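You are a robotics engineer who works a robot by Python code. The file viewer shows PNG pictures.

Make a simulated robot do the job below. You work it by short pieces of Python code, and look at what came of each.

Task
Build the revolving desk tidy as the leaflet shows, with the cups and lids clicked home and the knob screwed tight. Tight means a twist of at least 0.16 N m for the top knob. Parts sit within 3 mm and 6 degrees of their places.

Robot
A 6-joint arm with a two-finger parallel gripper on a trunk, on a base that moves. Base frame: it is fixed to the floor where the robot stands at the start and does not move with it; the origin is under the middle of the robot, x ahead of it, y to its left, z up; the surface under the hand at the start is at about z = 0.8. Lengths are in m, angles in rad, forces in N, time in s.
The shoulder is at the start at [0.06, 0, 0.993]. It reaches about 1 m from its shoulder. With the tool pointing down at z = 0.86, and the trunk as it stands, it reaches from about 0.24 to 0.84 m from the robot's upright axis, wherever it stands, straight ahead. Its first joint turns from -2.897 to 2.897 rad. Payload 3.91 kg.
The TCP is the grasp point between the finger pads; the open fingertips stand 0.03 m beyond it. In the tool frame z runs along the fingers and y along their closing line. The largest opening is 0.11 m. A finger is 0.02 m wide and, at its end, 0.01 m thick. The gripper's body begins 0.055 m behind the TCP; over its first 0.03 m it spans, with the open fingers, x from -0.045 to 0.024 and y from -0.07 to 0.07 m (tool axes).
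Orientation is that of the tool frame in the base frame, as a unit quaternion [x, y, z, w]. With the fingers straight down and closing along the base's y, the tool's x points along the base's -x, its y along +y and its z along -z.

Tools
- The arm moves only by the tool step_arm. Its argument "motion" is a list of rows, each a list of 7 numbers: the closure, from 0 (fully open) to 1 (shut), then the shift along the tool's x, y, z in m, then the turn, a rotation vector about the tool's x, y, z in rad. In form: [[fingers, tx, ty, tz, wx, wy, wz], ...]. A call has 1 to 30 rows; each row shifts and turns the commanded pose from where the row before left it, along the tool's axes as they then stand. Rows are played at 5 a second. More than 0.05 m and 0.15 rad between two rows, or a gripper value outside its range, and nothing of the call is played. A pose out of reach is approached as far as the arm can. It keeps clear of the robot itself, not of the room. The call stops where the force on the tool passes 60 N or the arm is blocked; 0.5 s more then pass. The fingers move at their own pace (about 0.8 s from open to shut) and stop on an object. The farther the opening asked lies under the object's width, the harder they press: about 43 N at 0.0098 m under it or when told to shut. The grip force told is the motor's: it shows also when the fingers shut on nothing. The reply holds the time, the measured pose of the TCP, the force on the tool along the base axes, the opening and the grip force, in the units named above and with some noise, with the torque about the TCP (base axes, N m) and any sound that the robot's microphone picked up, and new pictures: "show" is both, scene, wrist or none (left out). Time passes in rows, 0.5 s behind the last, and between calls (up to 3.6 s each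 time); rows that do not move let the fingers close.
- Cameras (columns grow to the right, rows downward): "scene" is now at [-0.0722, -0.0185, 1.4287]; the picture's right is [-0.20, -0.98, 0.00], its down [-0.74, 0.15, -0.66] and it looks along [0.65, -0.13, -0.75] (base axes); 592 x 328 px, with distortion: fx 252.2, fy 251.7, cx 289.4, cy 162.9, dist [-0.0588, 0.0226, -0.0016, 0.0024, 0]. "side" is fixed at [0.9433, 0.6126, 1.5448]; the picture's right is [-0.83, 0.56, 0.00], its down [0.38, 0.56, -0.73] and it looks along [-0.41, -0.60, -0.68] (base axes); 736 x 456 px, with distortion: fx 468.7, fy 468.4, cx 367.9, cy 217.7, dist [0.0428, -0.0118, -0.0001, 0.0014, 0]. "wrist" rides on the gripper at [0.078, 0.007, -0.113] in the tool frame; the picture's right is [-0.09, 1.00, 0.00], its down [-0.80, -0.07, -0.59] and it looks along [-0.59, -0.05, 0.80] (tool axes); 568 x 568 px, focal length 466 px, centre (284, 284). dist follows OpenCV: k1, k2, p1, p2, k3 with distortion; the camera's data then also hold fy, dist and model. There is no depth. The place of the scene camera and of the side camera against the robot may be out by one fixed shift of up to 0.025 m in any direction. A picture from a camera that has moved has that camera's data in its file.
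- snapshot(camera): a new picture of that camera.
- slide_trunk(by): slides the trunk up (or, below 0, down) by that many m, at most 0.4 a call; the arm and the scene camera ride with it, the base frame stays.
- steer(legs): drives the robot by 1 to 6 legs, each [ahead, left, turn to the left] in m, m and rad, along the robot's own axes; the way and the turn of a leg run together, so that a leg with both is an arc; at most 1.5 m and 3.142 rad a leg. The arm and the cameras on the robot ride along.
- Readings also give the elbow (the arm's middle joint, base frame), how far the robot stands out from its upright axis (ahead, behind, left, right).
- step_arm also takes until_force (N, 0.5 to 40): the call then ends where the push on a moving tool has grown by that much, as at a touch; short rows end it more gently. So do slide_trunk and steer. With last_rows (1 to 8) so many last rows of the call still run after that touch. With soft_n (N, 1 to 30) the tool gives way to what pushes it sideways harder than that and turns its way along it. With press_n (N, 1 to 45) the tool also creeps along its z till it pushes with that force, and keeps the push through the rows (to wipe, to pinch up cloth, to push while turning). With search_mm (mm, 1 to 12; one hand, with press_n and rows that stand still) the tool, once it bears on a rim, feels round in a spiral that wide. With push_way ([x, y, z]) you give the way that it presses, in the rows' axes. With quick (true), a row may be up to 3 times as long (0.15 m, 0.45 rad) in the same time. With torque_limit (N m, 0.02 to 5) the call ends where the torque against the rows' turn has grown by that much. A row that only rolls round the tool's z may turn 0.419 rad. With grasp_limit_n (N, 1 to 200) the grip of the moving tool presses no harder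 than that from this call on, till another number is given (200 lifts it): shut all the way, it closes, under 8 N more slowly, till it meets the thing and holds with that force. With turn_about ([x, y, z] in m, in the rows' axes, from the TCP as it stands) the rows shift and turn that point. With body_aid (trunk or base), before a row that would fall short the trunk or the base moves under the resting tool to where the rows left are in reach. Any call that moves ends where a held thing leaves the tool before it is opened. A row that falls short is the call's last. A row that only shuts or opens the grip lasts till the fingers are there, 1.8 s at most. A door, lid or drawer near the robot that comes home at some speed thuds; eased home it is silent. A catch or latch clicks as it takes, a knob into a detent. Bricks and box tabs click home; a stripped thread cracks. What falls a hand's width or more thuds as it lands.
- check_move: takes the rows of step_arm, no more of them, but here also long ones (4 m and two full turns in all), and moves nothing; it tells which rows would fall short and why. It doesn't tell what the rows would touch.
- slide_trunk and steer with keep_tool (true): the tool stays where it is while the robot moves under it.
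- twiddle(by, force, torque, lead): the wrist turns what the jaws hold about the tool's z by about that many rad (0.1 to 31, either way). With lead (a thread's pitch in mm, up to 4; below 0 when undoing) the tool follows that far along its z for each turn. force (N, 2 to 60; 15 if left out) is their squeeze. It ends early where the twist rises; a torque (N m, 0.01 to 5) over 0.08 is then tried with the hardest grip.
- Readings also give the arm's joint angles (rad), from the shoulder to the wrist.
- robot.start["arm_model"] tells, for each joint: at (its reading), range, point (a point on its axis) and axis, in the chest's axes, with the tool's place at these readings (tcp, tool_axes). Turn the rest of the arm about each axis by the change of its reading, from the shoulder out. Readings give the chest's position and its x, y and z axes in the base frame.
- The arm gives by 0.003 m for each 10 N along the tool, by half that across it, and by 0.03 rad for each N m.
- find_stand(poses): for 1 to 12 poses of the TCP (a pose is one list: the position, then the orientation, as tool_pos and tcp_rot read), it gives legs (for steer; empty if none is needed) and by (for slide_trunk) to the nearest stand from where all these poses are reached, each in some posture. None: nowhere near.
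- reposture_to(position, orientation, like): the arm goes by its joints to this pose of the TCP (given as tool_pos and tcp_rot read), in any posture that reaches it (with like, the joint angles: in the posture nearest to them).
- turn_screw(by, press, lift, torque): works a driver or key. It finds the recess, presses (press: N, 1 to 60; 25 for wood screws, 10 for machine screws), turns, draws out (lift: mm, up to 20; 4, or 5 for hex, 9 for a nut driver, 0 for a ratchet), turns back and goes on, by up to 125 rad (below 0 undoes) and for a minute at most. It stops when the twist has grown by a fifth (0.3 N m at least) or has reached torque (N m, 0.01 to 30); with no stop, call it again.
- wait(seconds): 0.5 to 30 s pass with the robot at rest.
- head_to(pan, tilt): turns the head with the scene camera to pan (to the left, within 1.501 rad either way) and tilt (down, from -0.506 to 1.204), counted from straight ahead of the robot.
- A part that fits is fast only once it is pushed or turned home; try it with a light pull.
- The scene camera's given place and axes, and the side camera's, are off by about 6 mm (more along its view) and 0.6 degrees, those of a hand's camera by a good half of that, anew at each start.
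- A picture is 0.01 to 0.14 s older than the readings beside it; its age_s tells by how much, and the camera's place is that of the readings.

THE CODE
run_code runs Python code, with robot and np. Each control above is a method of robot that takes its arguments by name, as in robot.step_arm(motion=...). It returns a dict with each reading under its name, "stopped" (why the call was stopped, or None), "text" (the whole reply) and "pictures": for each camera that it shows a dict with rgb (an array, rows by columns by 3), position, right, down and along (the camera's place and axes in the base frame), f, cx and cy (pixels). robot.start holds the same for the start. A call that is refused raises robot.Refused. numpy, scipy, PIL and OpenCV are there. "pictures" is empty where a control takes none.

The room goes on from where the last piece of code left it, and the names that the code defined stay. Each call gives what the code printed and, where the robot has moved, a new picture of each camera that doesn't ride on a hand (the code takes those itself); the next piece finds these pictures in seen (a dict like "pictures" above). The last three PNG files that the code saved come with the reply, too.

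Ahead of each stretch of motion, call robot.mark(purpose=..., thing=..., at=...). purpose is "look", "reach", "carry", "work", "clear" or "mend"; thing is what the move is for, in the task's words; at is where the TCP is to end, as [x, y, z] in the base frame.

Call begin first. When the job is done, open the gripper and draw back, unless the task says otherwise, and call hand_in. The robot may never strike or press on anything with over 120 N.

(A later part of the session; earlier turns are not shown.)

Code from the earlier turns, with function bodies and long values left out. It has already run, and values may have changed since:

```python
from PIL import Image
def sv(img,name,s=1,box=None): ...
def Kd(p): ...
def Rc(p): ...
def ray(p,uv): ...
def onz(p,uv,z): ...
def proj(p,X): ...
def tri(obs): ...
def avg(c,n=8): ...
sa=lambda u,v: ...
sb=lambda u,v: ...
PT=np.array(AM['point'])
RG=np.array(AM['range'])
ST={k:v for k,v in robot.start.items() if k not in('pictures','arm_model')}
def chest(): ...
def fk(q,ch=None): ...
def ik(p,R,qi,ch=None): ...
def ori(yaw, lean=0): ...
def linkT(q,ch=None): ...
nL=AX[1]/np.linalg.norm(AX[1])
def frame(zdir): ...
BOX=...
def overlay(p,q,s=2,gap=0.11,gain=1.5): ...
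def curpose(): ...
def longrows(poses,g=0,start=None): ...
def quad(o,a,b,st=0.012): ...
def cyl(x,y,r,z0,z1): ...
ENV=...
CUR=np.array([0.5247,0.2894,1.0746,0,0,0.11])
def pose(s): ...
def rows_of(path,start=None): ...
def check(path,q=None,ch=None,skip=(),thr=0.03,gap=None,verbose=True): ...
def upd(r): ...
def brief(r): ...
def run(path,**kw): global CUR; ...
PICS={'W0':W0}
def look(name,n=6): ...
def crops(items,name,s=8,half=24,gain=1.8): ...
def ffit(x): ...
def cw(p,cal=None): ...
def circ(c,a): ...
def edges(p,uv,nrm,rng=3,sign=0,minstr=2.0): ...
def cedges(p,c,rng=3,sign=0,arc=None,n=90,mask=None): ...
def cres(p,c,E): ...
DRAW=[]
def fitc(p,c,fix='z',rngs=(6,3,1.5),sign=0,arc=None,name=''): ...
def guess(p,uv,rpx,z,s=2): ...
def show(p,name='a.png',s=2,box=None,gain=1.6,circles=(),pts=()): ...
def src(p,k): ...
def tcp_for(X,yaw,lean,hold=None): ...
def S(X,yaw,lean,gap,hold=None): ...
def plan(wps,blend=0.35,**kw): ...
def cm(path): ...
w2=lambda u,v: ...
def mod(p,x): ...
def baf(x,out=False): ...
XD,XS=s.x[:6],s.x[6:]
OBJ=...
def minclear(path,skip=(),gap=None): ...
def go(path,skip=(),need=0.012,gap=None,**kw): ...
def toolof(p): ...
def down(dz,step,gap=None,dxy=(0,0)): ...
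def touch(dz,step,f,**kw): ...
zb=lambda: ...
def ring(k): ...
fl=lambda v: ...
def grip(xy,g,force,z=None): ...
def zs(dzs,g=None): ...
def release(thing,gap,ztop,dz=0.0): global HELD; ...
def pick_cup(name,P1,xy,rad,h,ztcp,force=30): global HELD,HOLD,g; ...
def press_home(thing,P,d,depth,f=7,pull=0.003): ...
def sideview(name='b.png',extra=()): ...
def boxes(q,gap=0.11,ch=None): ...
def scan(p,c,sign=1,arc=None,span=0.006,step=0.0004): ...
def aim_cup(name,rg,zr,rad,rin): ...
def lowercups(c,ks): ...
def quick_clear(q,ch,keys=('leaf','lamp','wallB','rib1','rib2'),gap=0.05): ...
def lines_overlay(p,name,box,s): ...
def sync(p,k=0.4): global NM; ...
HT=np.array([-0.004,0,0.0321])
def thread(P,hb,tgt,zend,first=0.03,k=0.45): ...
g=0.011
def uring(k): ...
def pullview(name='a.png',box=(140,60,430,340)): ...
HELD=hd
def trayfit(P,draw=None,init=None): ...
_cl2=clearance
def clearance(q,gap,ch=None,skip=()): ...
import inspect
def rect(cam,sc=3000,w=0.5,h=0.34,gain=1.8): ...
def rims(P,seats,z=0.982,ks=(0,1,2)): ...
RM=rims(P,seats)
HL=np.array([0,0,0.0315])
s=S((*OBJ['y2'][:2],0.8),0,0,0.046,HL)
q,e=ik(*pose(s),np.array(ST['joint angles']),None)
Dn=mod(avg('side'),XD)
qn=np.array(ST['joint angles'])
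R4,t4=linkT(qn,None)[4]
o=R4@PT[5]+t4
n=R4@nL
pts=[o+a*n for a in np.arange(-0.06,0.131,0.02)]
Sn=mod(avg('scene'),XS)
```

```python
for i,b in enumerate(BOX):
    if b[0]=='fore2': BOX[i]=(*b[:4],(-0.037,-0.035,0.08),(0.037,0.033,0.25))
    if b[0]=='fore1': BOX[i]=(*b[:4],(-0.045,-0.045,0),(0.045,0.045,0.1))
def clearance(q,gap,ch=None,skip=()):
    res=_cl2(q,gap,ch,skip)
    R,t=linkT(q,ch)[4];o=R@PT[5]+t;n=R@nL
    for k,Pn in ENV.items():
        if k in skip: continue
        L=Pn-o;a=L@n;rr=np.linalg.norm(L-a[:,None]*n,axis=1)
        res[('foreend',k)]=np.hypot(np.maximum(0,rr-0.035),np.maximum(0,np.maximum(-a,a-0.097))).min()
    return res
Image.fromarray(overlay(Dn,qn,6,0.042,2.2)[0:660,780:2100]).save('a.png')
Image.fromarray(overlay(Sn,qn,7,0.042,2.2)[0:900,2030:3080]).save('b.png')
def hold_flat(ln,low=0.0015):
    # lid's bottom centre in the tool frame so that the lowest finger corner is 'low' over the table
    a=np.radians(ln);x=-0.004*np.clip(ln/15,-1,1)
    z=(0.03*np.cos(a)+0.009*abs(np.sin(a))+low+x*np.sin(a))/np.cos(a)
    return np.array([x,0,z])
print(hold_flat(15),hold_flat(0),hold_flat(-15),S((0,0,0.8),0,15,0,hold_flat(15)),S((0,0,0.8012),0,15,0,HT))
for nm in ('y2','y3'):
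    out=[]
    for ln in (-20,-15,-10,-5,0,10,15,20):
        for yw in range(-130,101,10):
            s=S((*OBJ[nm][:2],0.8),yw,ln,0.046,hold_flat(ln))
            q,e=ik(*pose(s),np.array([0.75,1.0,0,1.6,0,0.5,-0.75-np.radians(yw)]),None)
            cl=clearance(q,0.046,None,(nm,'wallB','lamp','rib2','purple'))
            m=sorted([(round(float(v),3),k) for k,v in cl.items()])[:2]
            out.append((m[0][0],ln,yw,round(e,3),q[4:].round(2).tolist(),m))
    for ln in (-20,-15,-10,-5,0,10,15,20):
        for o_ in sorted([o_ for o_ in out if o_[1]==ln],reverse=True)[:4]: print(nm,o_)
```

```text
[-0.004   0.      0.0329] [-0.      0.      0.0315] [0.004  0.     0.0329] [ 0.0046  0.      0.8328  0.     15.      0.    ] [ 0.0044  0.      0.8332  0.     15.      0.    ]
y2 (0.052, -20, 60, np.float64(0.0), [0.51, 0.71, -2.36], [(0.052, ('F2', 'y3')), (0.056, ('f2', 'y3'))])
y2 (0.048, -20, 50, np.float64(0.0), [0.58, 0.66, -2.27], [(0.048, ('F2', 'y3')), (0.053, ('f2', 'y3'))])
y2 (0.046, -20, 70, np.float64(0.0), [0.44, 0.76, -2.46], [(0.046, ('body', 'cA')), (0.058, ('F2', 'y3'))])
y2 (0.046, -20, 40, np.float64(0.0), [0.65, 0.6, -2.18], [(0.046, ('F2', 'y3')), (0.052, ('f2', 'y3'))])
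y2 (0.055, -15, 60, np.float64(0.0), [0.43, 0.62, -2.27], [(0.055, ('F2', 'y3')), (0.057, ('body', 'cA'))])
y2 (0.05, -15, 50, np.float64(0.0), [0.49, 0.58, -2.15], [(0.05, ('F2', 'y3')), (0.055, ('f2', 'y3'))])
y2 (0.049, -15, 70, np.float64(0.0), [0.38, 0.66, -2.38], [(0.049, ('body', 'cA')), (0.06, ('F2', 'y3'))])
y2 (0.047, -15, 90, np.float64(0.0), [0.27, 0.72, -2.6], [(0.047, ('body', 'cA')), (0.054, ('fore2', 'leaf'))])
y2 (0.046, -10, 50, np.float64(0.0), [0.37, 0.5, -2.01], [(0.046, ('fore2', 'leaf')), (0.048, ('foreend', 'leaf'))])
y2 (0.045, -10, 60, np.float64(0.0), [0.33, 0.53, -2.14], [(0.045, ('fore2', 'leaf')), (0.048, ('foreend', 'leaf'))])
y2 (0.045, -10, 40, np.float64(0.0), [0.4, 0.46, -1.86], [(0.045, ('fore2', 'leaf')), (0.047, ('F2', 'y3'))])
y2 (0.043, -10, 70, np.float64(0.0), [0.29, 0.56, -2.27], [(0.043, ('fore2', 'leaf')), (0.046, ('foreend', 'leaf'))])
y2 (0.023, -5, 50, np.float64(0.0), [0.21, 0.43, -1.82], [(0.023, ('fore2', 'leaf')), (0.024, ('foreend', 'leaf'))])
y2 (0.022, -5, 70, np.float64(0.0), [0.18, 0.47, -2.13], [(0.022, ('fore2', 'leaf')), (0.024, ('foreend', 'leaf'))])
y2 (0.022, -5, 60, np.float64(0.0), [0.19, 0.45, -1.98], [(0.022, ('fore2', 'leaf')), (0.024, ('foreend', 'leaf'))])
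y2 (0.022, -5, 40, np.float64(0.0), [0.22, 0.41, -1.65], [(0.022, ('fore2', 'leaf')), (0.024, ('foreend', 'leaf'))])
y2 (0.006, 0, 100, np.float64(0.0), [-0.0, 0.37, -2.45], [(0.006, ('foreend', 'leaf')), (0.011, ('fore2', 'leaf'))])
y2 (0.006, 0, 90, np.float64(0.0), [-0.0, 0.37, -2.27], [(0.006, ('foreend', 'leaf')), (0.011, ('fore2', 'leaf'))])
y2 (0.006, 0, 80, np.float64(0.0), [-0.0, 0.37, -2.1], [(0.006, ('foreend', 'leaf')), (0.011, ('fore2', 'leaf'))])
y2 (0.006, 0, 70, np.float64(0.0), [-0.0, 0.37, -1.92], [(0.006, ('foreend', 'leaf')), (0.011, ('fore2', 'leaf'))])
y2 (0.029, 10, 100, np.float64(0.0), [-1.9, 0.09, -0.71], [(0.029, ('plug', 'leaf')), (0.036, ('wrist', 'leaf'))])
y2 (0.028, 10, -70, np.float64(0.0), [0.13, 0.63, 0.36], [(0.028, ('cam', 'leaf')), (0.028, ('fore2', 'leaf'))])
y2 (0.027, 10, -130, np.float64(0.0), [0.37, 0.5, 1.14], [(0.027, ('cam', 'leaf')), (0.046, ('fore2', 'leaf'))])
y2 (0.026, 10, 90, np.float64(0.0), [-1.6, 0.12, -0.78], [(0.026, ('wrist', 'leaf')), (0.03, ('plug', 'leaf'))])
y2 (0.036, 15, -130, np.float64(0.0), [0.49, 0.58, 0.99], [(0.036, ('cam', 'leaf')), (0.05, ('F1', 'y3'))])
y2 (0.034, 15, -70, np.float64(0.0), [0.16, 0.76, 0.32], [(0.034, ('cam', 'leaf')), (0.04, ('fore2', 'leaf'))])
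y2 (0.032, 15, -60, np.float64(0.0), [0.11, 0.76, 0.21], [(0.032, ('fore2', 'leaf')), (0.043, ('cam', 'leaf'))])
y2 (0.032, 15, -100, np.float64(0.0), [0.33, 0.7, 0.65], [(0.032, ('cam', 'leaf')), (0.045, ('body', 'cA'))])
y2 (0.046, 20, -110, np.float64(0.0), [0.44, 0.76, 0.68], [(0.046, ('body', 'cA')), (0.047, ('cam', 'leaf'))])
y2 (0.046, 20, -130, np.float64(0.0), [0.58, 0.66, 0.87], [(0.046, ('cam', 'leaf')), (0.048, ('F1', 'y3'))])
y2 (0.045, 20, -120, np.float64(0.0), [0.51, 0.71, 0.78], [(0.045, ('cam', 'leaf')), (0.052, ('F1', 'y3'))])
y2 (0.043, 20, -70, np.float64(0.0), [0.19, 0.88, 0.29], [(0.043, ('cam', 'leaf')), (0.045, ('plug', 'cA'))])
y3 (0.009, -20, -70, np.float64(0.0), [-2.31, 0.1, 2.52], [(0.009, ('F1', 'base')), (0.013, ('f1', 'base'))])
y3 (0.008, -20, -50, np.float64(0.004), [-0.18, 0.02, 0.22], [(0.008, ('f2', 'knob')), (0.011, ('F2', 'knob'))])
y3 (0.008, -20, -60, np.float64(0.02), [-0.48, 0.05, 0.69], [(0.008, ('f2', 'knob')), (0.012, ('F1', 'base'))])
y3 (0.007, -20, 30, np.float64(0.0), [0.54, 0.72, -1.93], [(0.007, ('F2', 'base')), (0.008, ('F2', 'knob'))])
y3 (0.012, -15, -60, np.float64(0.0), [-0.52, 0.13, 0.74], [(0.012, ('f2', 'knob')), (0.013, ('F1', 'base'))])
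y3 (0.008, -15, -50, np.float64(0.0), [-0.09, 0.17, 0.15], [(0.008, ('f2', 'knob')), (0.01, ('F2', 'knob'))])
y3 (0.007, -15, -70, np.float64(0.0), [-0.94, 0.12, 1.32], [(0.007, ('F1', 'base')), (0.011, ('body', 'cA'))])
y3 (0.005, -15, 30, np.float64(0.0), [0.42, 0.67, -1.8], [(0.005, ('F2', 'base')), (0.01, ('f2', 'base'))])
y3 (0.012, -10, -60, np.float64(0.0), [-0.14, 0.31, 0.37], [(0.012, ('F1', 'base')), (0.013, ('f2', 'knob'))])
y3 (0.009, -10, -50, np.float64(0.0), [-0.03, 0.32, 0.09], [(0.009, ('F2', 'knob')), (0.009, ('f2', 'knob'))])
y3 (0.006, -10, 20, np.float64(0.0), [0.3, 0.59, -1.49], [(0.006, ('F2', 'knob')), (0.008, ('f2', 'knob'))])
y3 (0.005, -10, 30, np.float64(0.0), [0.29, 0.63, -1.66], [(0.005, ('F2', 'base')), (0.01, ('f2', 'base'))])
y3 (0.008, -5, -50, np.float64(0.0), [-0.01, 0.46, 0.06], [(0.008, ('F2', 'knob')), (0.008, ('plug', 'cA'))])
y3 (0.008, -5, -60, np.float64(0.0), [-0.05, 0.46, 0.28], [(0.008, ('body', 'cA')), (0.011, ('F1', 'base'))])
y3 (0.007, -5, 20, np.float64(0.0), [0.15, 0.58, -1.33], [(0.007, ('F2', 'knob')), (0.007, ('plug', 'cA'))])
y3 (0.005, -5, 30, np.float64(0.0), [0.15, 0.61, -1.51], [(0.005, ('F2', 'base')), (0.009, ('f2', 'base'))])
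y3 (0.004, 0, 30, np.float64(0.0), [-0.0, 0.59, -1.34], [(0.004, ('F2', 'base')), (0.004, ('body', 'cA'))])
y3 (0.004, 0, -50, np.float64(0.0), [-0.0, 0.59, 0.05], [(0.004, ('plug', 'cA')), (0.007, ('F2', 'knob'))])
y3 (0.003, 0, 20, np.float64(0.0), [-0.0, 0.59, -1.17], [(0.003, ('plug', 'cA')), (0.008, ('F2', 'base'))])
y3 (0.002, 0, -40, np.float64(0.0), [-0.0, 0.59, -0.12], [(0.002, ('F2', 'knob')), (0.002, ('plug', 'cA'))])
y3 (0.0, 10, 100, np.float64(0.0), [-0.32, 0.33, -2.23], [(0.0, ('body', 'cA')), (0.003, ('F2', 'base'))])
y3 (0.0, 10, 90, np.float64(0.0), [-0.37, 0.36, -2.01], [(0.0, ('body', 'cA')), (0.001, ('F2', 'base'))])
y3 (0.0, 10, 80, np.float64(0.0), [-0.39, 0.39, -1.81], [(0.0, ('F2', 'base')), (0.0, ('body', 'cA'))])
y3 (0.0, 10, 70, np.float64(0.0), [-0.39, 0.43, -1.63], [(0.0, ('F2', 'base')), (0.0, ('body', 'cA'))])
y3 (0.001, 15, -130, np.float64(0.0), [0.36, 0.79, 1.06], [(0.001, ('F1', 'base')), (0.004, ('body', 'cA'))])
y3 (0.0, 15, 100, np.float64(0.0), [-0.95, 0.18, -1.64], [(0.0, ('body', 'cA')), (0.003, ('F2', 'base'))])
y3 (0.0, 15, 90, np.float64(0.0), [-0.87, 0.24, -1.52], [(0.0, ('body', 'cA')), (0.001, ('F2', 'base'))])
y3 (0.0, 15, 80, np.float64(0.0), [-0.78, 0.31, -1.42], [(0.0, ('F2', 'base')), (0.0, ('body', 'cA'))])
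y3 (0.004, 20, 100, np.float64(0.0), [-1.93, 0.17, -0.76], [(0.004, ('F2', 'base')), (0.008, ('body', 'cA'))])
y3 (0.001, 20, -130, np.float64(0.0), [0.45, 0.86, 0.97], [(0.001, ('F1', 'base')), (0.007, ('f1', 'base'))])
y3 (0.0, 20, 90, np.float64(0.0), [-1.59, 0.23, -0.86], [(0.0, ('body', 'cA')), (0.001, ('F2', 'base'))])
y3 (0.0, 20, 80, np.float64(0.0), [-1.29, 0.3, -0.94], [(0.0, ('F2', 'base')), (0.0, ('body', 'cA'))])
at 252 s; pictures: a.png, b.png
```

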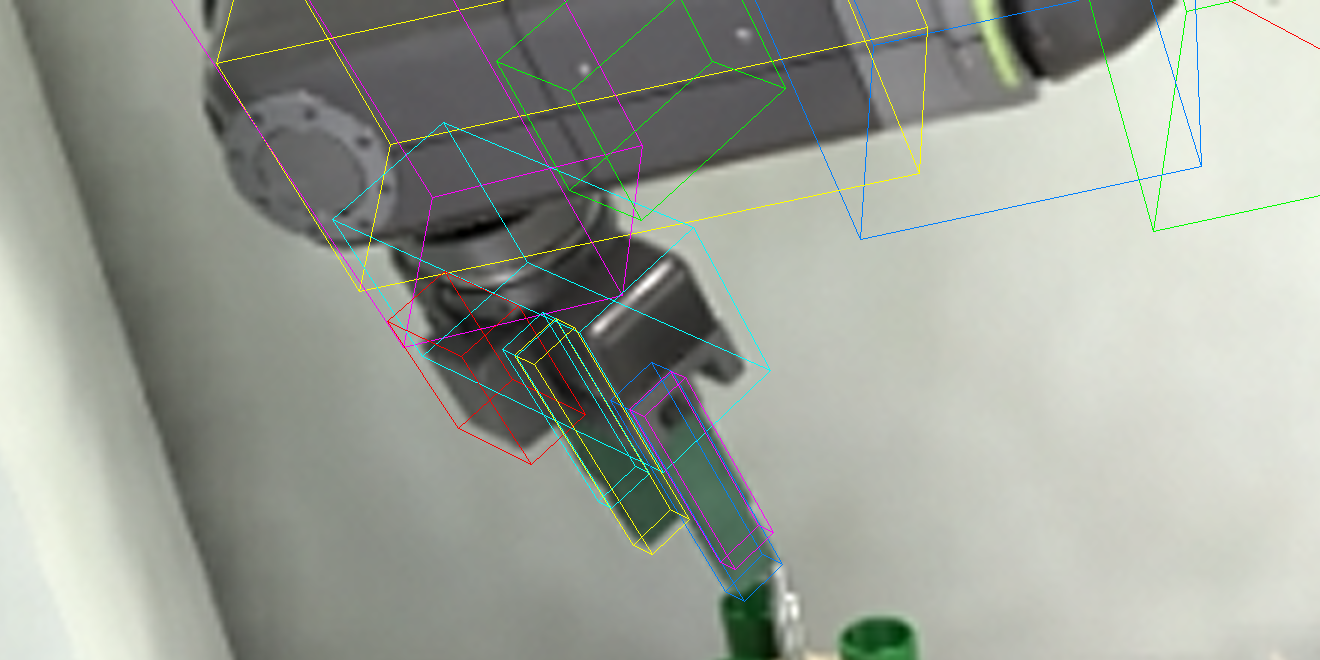

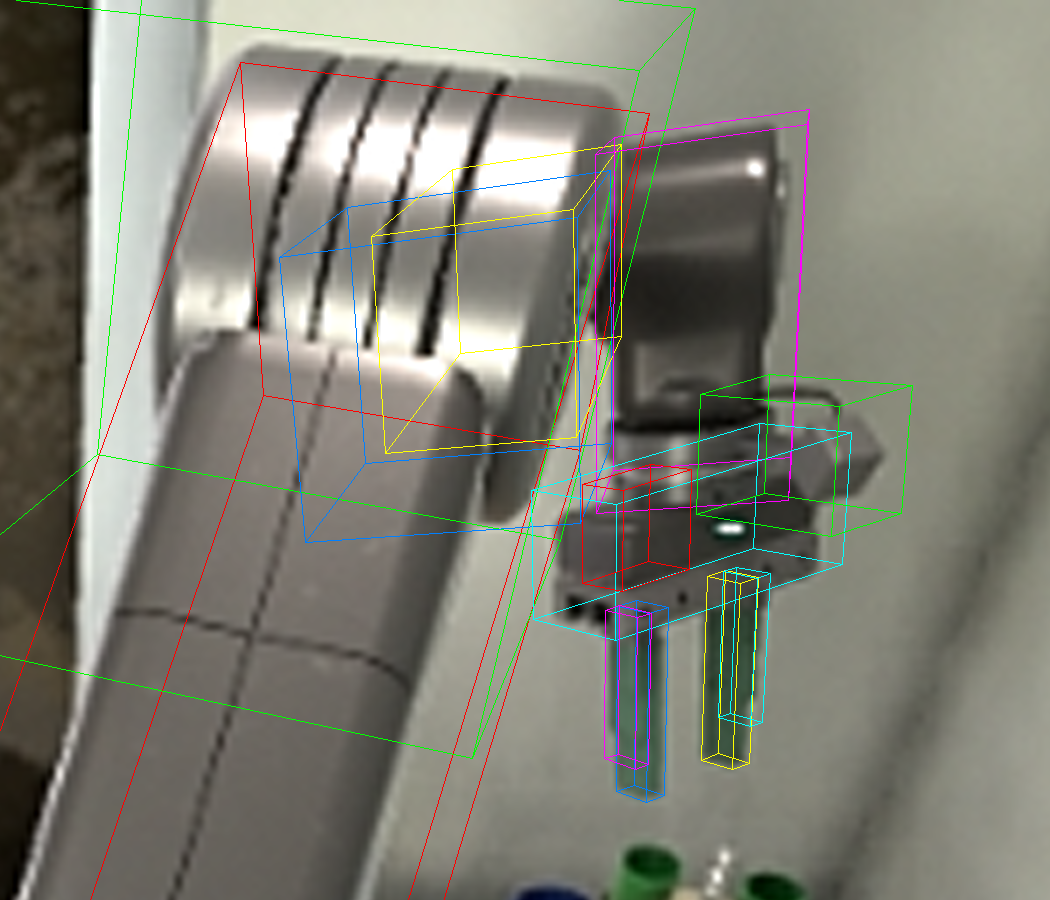

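```python
YB,LN=30,-10;HOLD=hold_flat(LN);gp=0.048;xy=np.array(OBJ['y2'][:2])
path=plan([S((0.60,-0.28,1.05),18,12,gp),S((xy[0]+0.005,xy[1]-0.008,0.97),YB,LN,gp),S((*xy,0.814),YB,LN,gp)],blend=[(0.8,0.3),(0.5,0.6)])
check(path,skip=('y2',));print(cm(path));print(path.round(3))
```

```text
rows 11 ikerr 0.0000 limit margin [2.06 1.05 0.76 2.46 0.47 1.31] maxdq [0.04 0.12 0.21 0.09 0.17 0.15] min|q5| 0.44
 qend [ 0.81  0.95  0.    1.74  0.4   0.44 -1.69]  near: []
every row is in reach
True
[[  0.633  -0.307   1.069  15.833  17.787   0.044]
 [  0.609  -0.283   1.073  17.868  12.9     0.046]
 [  0.574  -0.259   1.064  20.465   7.533   0.048]
 [  0.539  -0.24    1.049  22.978   2.873   0.048]
 [  0.505  -0.222   1.031  25.435  -1.631   0.048]
 [  0.474  -0.205   1.006  27.583  -5.57    0.048]
 [  0.452  -0.192   0.972  29.142  -8.427   0.048]
 [  0.44   -0.185   0.932  29.904  -9.823   0.048]
 [  0.437  -0.182   0.889  30.    -10.      0.048]
 [  0.436  -0.18    0.858  30.    -10.      0.048]
 [  0.436  -0.18    0.847  30.    -10.      0.048]]
at 252 s; pictures: scene, side
```

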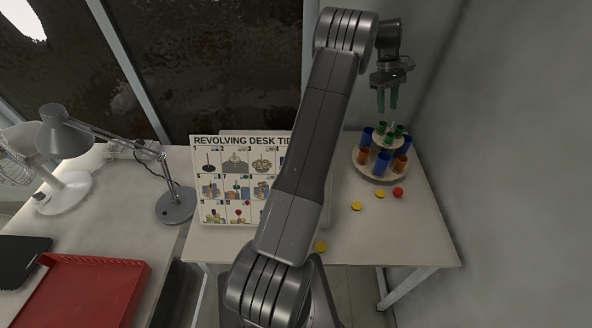

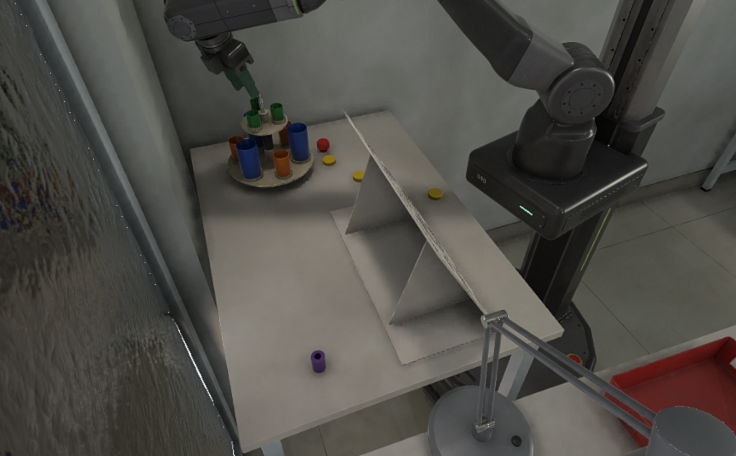

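```python
robot.mark(purpose='reach',thing='yellow lid',at=fl(S((*xy,0.8),YB,LN,gp)))
r=go(path,skip=('y2',),need=0.02)
P=look('Y1');c=cw(P)
def chan(c,w):
    o=dict(c);v=c['rgb'].astype(float)@np.array(w,float);o['rgb']=np.repeat(v[...,None],3,2);return o
cy_=chan(c,(0.5,0.5,-1))
ct,_=fitc(cy_,scan(cy_,[*xy,0.81,0.0177],sign=-1,arc=[(185,355)]),rngs=(3,2,1),sign=-1,arc=[(180,360)],name='top')
cb,_=fitc(cy_,[*ct[:2],0.80,ct[3]],rngs=(4,2,1),sign=-1,fix='zr',arc=[(5,175)],name='bottom')
show(c,'a.png',s=2,gain=1.6)
show(c,'b.png',s=6,box=(200,120,370,290),gain=1.6)
```

```text
rows 11 ikerr 0.0000 limit margin [2.06 1.05 0.76 2.46 0.47 1.31] maxdq [0.04 0.12 0.21 0.09 0.17 0.15] min|q5| 0.44
 qend [ 0.81  0.95  0.    1.74  0.4   0.44 -1.69]  near: []
every row is in reach
t 254.6 pos [ 0.4384 -0.1791  0.8473] err(mm) [2.3 0.4 0.7] rot(deg) [ 0.29 -0.02  0.05] F [0.5, 0.3, 0.0] M [-0.01, -0.04, -0.02] gap 0.048 gf 0.1 stop None ["joints allow a turn about the tool's z of: [4.712, -1.222]"]
cam in tool [ 0.0785  0.0059 -0.1136] along [-0.5931 -0.0537  0.8032] fk-tool [-0.7549 -2.1342 -0.4807]
top [0.43659, -0.1778, 0.81, 0.01755] n 44 med 0.10 inl 0.98
bottom [0.43683, -0.17772, 0.8, 0.01755] n 42 med 0.12 inl 1.00
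at 255 s; pictures: scene, side, a.png, b.png
```

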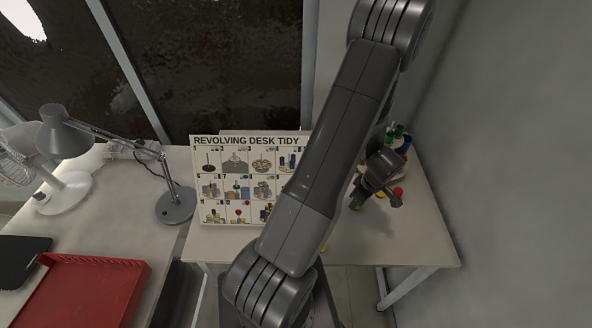

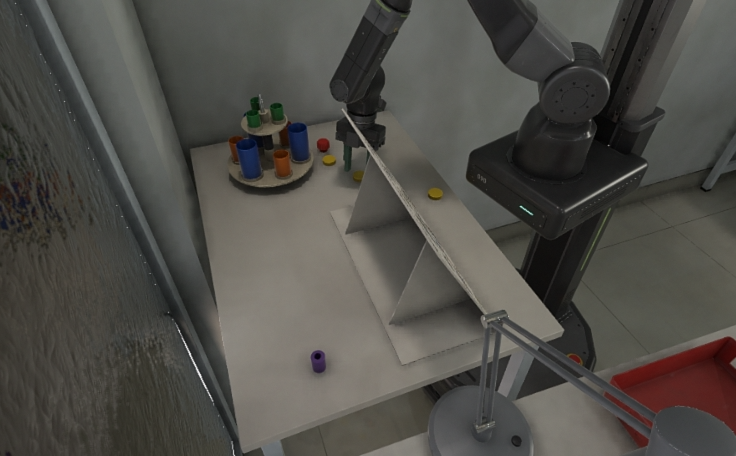

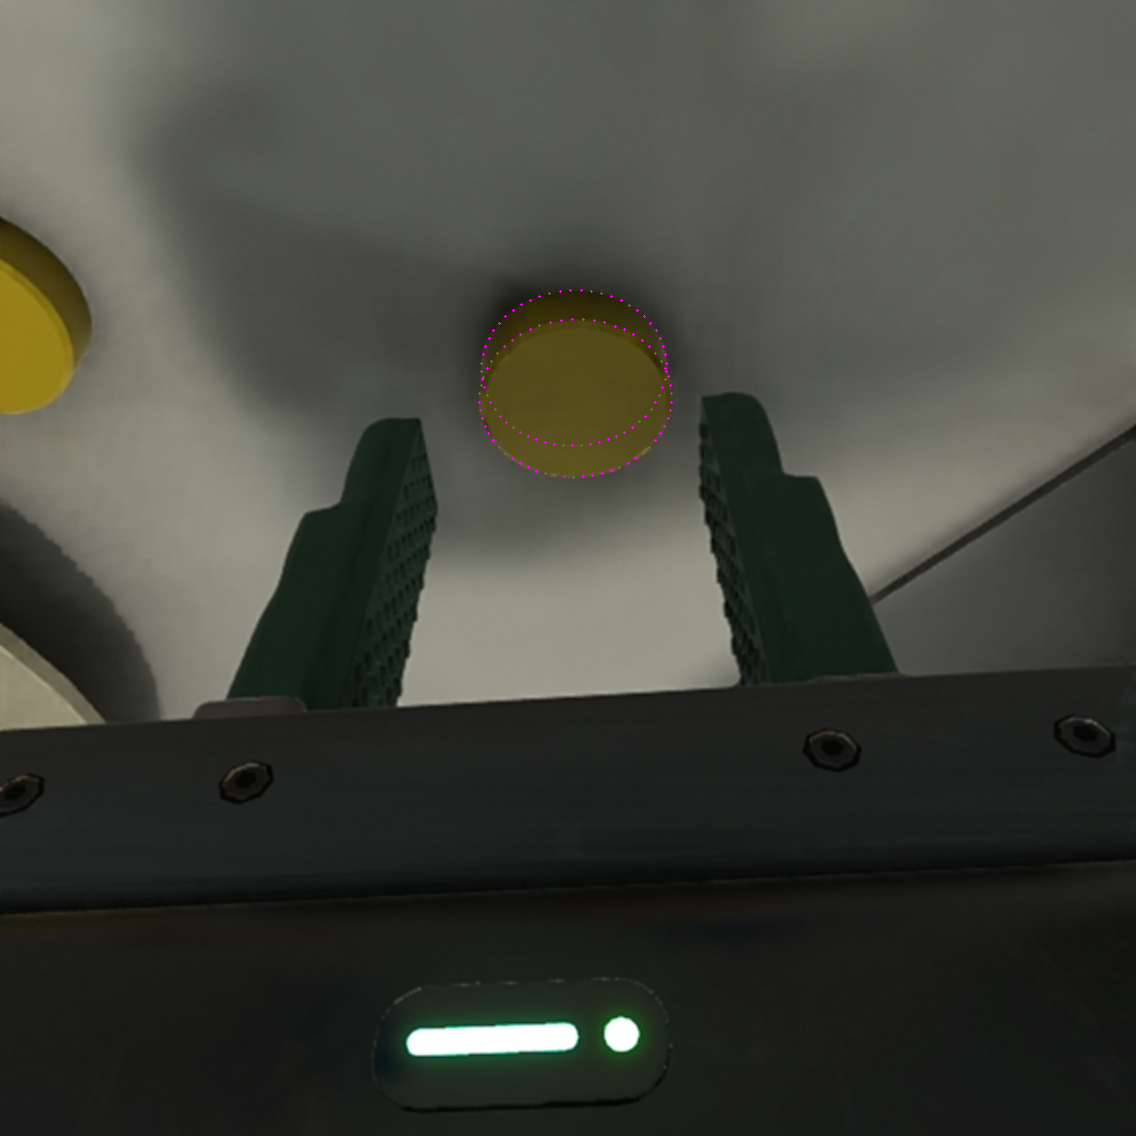

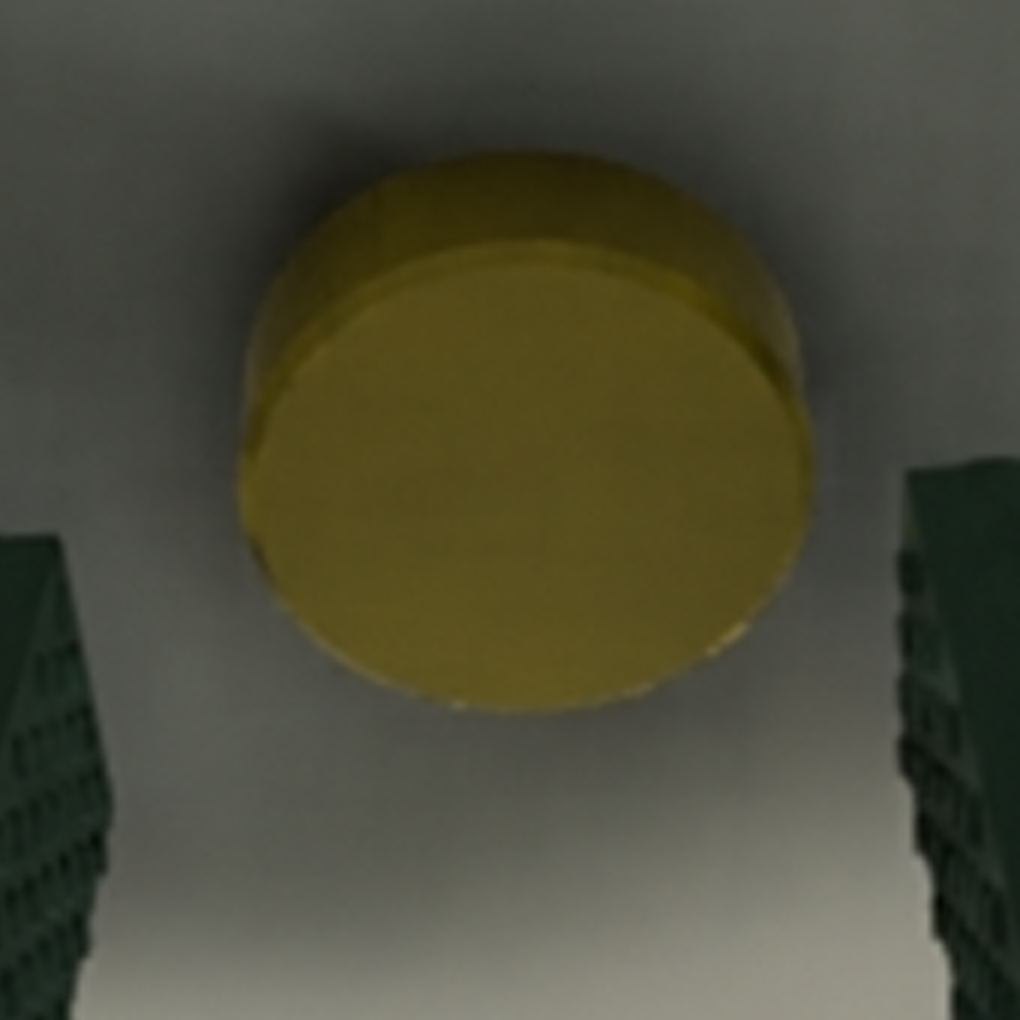

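```python
LR=0.01755
def lidfit(c,b,span=0.004):
    cy_=chan(c,(0.5,0.5,-1))
    ct,_=fitc(cy_,scan(cy_,[b[0],b[1],b[2]+0.01,LR],sign=-1,arc=[(200,340)],span=span),rngs=(3,2,1),sign=-1,fix='zr',arc=[(195,345)],name='lid top')
    cb,_=fitc(cy_,[*ct[:2],b[2],LR],rngs=(4,2,1),sign=-1,fix='zr',arc=[(10,170)],name='lid bottom')
    return ct,cb
def pick_lid(name,P1,xy,force=40):
    global HOLD,HELD,g
    sync(P1);g=2*LR-0.012
    e=S((*xy,0.7997),CUR[3],CUR[4],g)
    r=grip(e[:2],g,force,e[2])
    assert abs(r['finger_gap']-2*LR)<0.004 and not r['stopped']
    P2=look(name+'_held');c=cw(P2);t,R=toolof(P2)
    ct,cb=lidfit(c,(*xy,0.8))
    HOLD=R.T@(np.array([*(ct[:2]+cb[:2])/2,0.8])-t);print('hold',HOLD);show(c,'b.png',s=4,box=(160,100,410,330),gain=2)
    HELD=(LR,0.011);ENV.pop(name);sync(P2);return np.r_[(ct[:2]+cb[:2])/2,0.8]
h0=pick_lid('y2',P,(ct[:2]+cb[:2])/2)
```

```text
landing err [ 2.1 -0.8]
t 256.9 pos [ 0.4329 -0.1801  0.8317] err(mm) [-1.2 -0.8 -0.6] rot(deg) [ 0.02  0.15 -0.11] F [-0.6, 0.5, 2.0] M [0.03, -0.06, 0.02] gap 0.0338 gf 43.1 stop None ['mean force: [0.06, -0.17, 0.3]', "joints allow a turn about the tool's z of: [4.712, -1.222]"]
cam in tool [ 0.0779  0.0061 -0.1144] along [-0.5917 -0.0525  0.8045] fk-tool [ 0.0826 -0.1741 -0.1047]
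lid top [0.4366, -0.1784, 0.81, 0.01755] n 35 med 0.09 inl 1.00
lid bottom [0.43666, -0.17842, 0.8, 0.01755] n 39 med 0.13 inl 0.95
hold [0.0015 0.     0.0322]
  landing err [-0.3 -1.5]
at 257 s; pictures: scene, side, b.png
```

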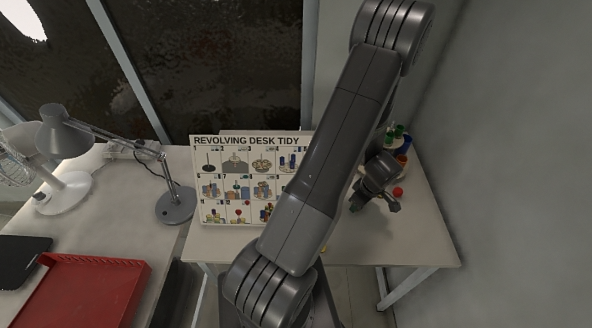

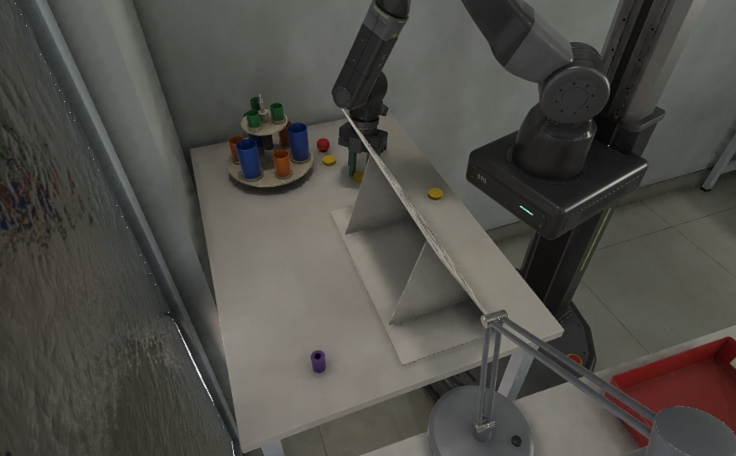

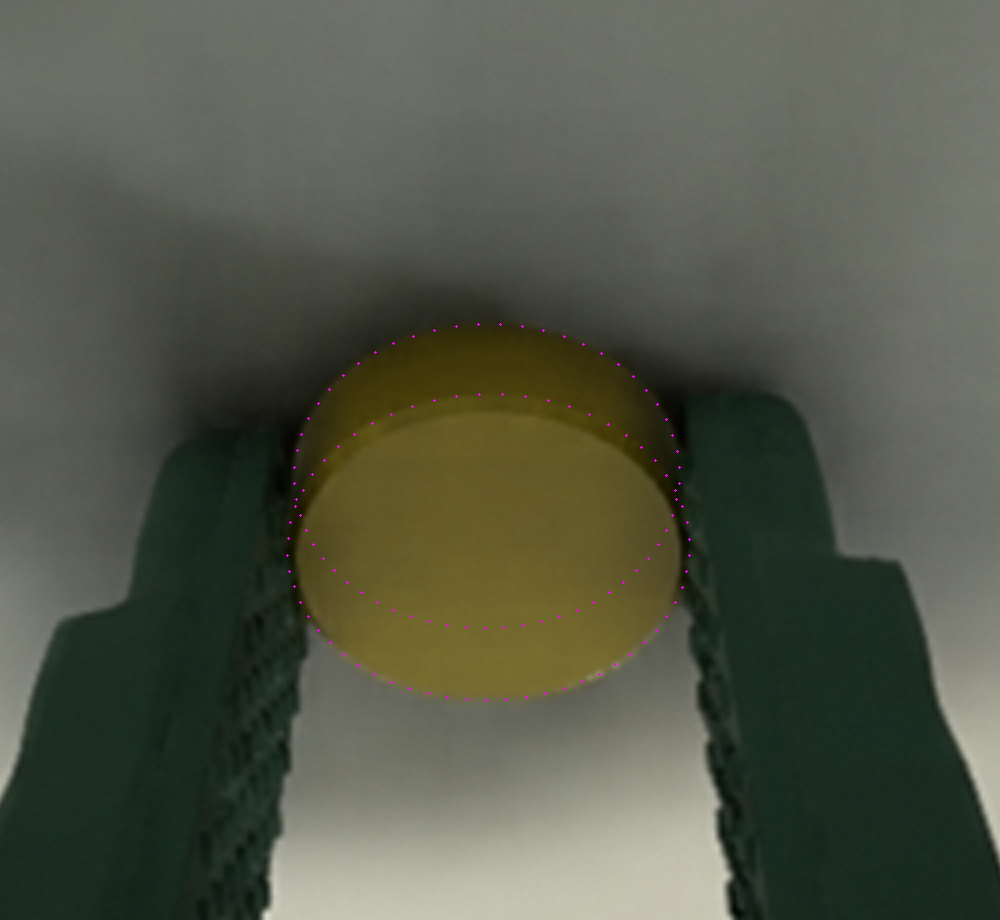

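```python
rg=RM[0][:2]+[0.0007,0.0005];Y2=30
path=plan([S((h0[0]+0.003,h0[1]-0.006,0.99),YB,LN,g),S((rg[0]-0.012,rg[1]+0.03,1.05),Y2,LN,g),S((*rg,1.02),Y2,LN,g),S((*rg,0.990),Y2,LN,g)],blend=[(0.6,0.45),(0.4,0.6),(0.4,0.4)])
robot.mark(purpose='carry',thing='yellow lid',at=fl(path[-1]))
r=go(path,need=0.006)
def aim_lid(name,rg):
    P=look(name+'_aim');c=cw(P);t,R=toolof(P);hb=t+R@HOLD;print('hb',hb)
    ct,cb=lidfit(c,hb,0.002)
    cg=chan(c,(-0.5,1,-0.5))
    cr,_=fitc(c,scan(c,[*rg,0.982,0.0133],span=0.003,arc=[(15,165)]),rngs=(2,1),fix='zr',sign=1,arc=[(15,165)],name='rim')
    show(c,'a.png',s=5,box=(170,70,400,300),gain=2);sync(P)
    print('rim-lid',((cr[:2]-hb[:2])*1e3).round(2),'lidfit-hb',((ct[:2]-hb[:2])*1e3).round(2),((cb[:2]-hb[:2])*1e3).round(2))
    x,seats=trayfit(P,'b.png')
    return P,hb,cr,seats
P,hb,cr,seats=aim_lid('y2',rg)
```

```text
rows 12 ikerr 0.0000 limit margin [2.05 1.09 0.89 2.47 0.76 1.31] maxdq [0.02 0.1  0.16 0.05 0.12 0.06] min|q5| 0.45
 qend [ 0.74  0.97  0.    0.93  0.18  1.19 -1.32]  near: [(('f1', 'u0'), (0.008, 11)), (('f2', 'u0'), (0.008, 11)), (('held', 'u0'), (0.008, 11)), (('held', 'rod'), (0.011, 11)), (('f1', 'rod'), (0.017, 11)), (('f2', 'rod'), (0.018, 11)), (('held', 'stack'), (0.022, 11)), (('F1', 'rod'), (0.023, 11)), (('F2', 'rod'), (0.025, 11)), (('f1', 'stack'), (0.026, 11))]
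every row is in reach
t 259.9 pos [ 0.6315 -0.3221  1.018 ] err(mm) [ 1.1  1.3 -3.9] rot(deg) [ 0.16  0.07 -0.1 ] F [1.0, 0.1, 0.2] M [-0.01, 0.0, -0.02] gap 0.0338 gf 43.1 stop None ["joints allow a turn about the tool's z of: [4.189, -1.571]"]
cam in tool [ 0.0776  0.0063 -0.1129] along [-0.5937 -0.0525  0.803 ] fk-tool [-0.542  -2.0711 -0.7637]
hb [ 0.6353 -0.3206  0.9858]
lid top [0.63532, -0.32064, 0.99578, 0.01755] n 31 med 0.12 inl 0.94
lid bottom [0.63519, -0.32043, 0.98578, 0.01755] n 28 med 0.23 inl 0.93
rim [0.63393, -0.32477, 0.982, 0.0133] n 7 med 0.21 inl 0.86
  landing err [1.3 0.2]
rim-lid [-1.41 -4.17] lidfit-hb [-0.02 -0.05] [-0.15  0.16]
tilt/yaw [-0.05  0.33 27.61] pos [ 0.6034 -0.3372  0.9384] inl 0.77 265 held-seat [ 1.66  0.8  43.53]
at 260 s; pictures: scene, side, a.png, b.png
```

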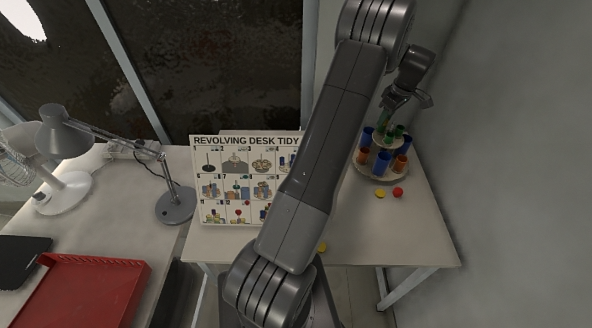

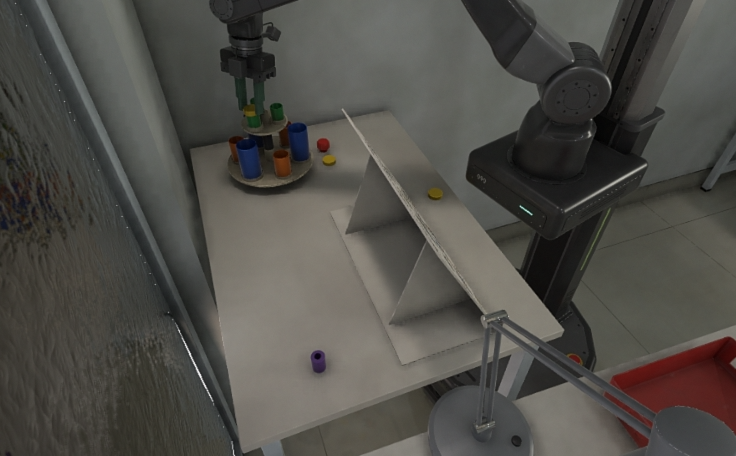

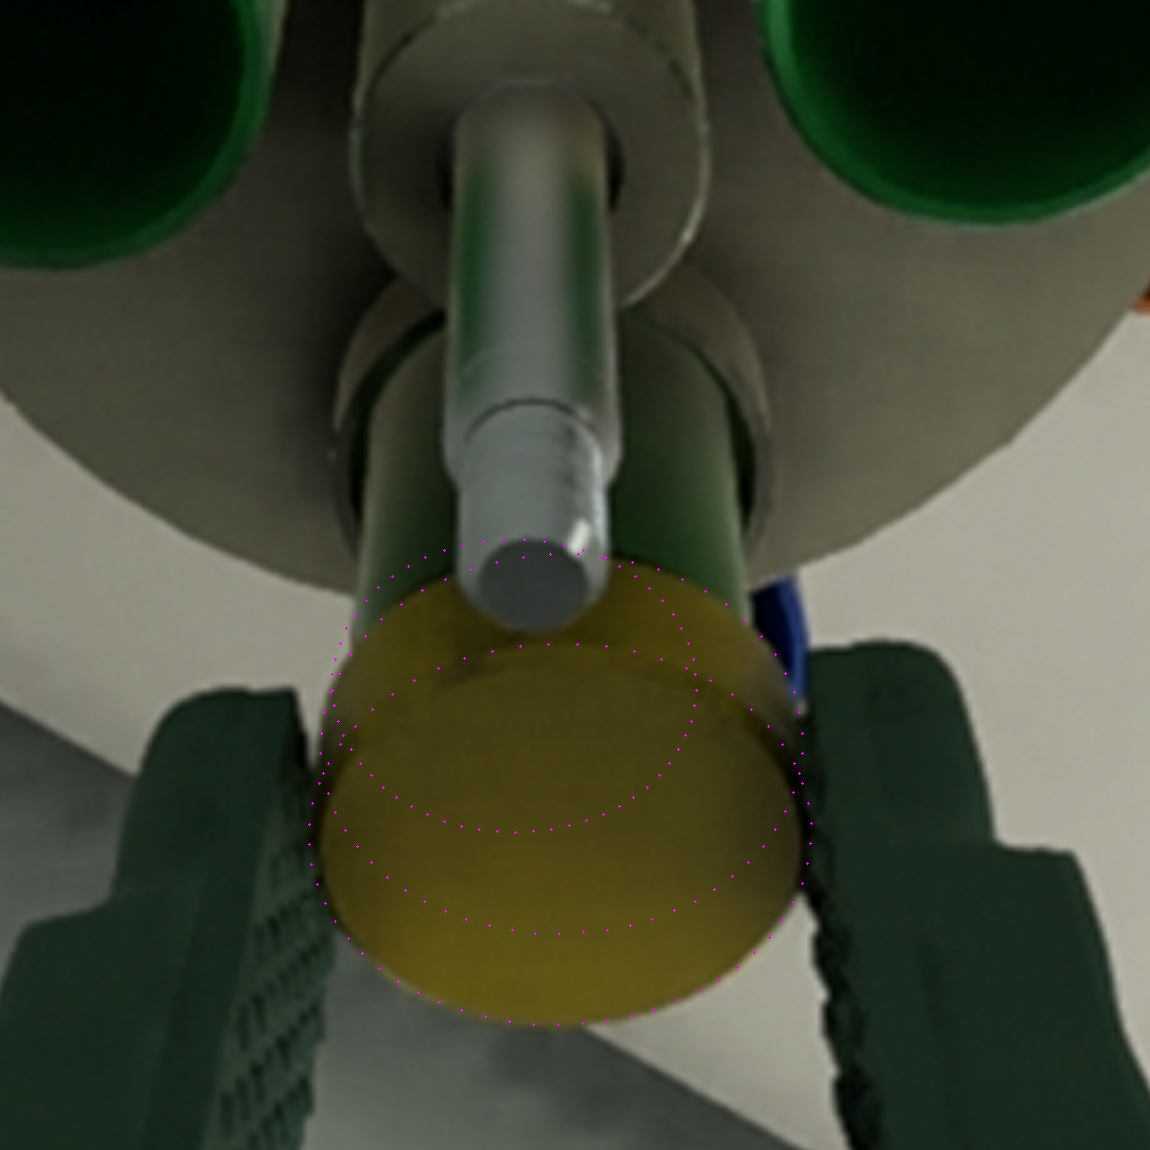

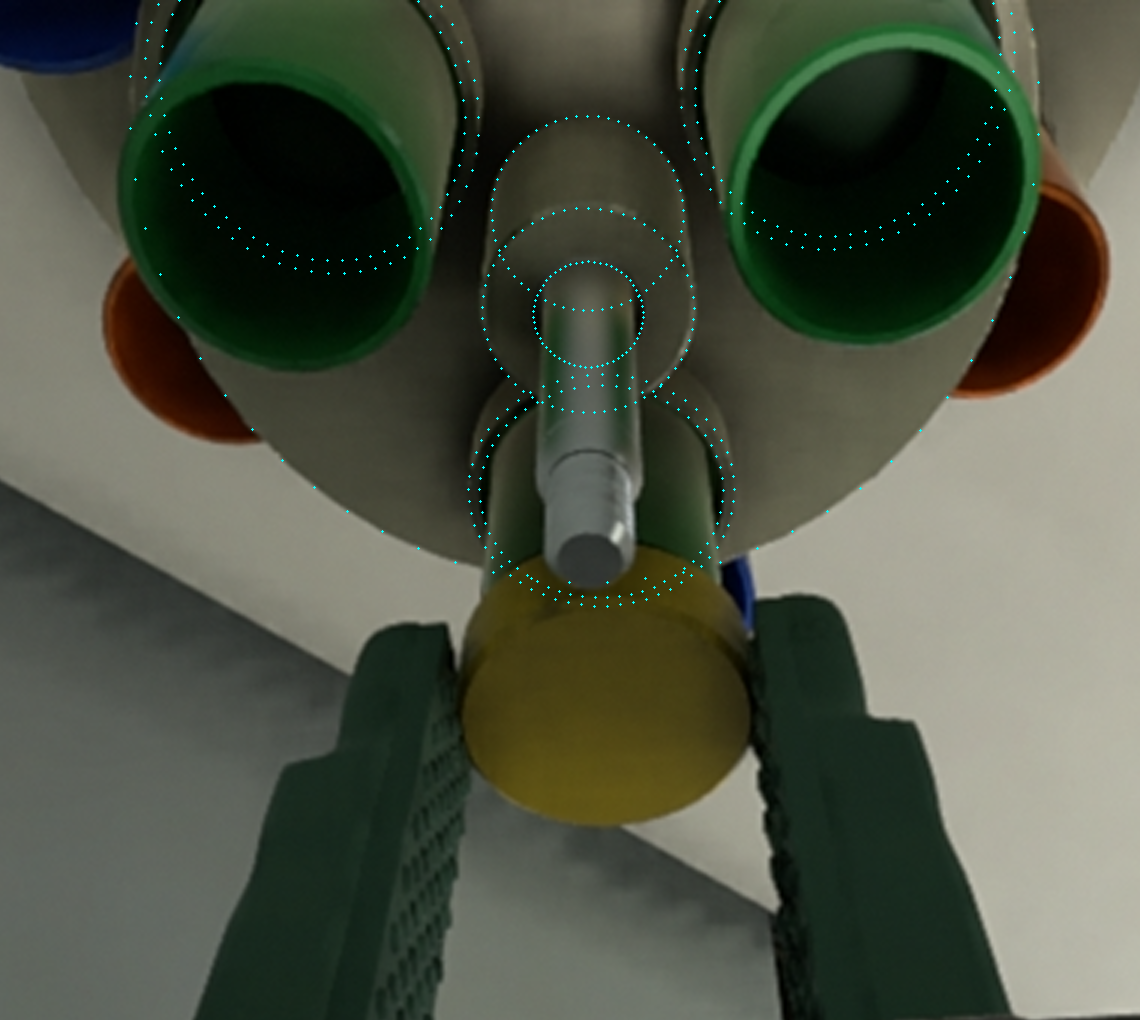

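```python
R2=rims(P,seats,ks=(1,2));DRAW.clear()
sh=np.mean([R2[k][:2]-RM[k][:2] for k in R2],0);d1=RM[0][:2]+sh-hb[:2];d2=seats[0][:2]+[0.0005,0]-hb[:2]
print(d1*1e3,d2*1e3);d=(d1+d2)/2
assert np.linalg.norm(d1-d2)<0.0012
snap=press_home('yellow lid',P,d,hb[2]-0.973,f=7,pull=0)
print(snap);Q=PICS['pressed'];PICS['y2_in']=Q;show(cw(Q),'a.png',s=4,box=(140,40,430,330),gain=2);x,seats=trayfit(Q)
```

```text
rim1 [0.57557, -0.31896, 0.982, 0.01338] n 90 med 0.11 inl 1.00
   rim-seat [ 0.9  -0.03]
rim2 [0.60265, -0.37096, 0.982, 0.01334] n 87 med 0.18 inl 0.94
   rim-seat [0.61 0.3 ]
[-0.5876 -0.6266] [-1.1597 -0.8034]
t 261.4 pos [ 0.6316 -0.3232  1.0141] err(mm) [ 0.7  0.3 17.2] rot(deg) [ 0.27  0.1  -0.09] F [0.1, 0.3, 1.7] M [-0.01, -0.01, -0.01] gap 0.0338 gf 43.2 stop stopped in row 5: the force on the tool changed by as much as was asked; the commanded pose now lies on the row's line, as far along as the tool got ["joints allow a turn about the tool's z of: [4.189, -1.571]", "stopped in row 5: the force on the tool changed by as much as was asked; the commanded pose now lies on the row's line, as far along as the tool got"]
cam in tool [ 0.0779  0.0071 -0.1143] along [-0.5912 -0.0531  0.8047] fk-tool [-0.5634 -1.0823 -0.1794]
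bottom z 0.9823357185187825
False
tilt/yaw [-0.74  1.4  27.61] pos [ 0.6034 -0.3372  0.9382] inl 0.74 275 held-seat [ 1.35 -0.03 41.04]
at 261 s; pictures: scene, side, a.png
```

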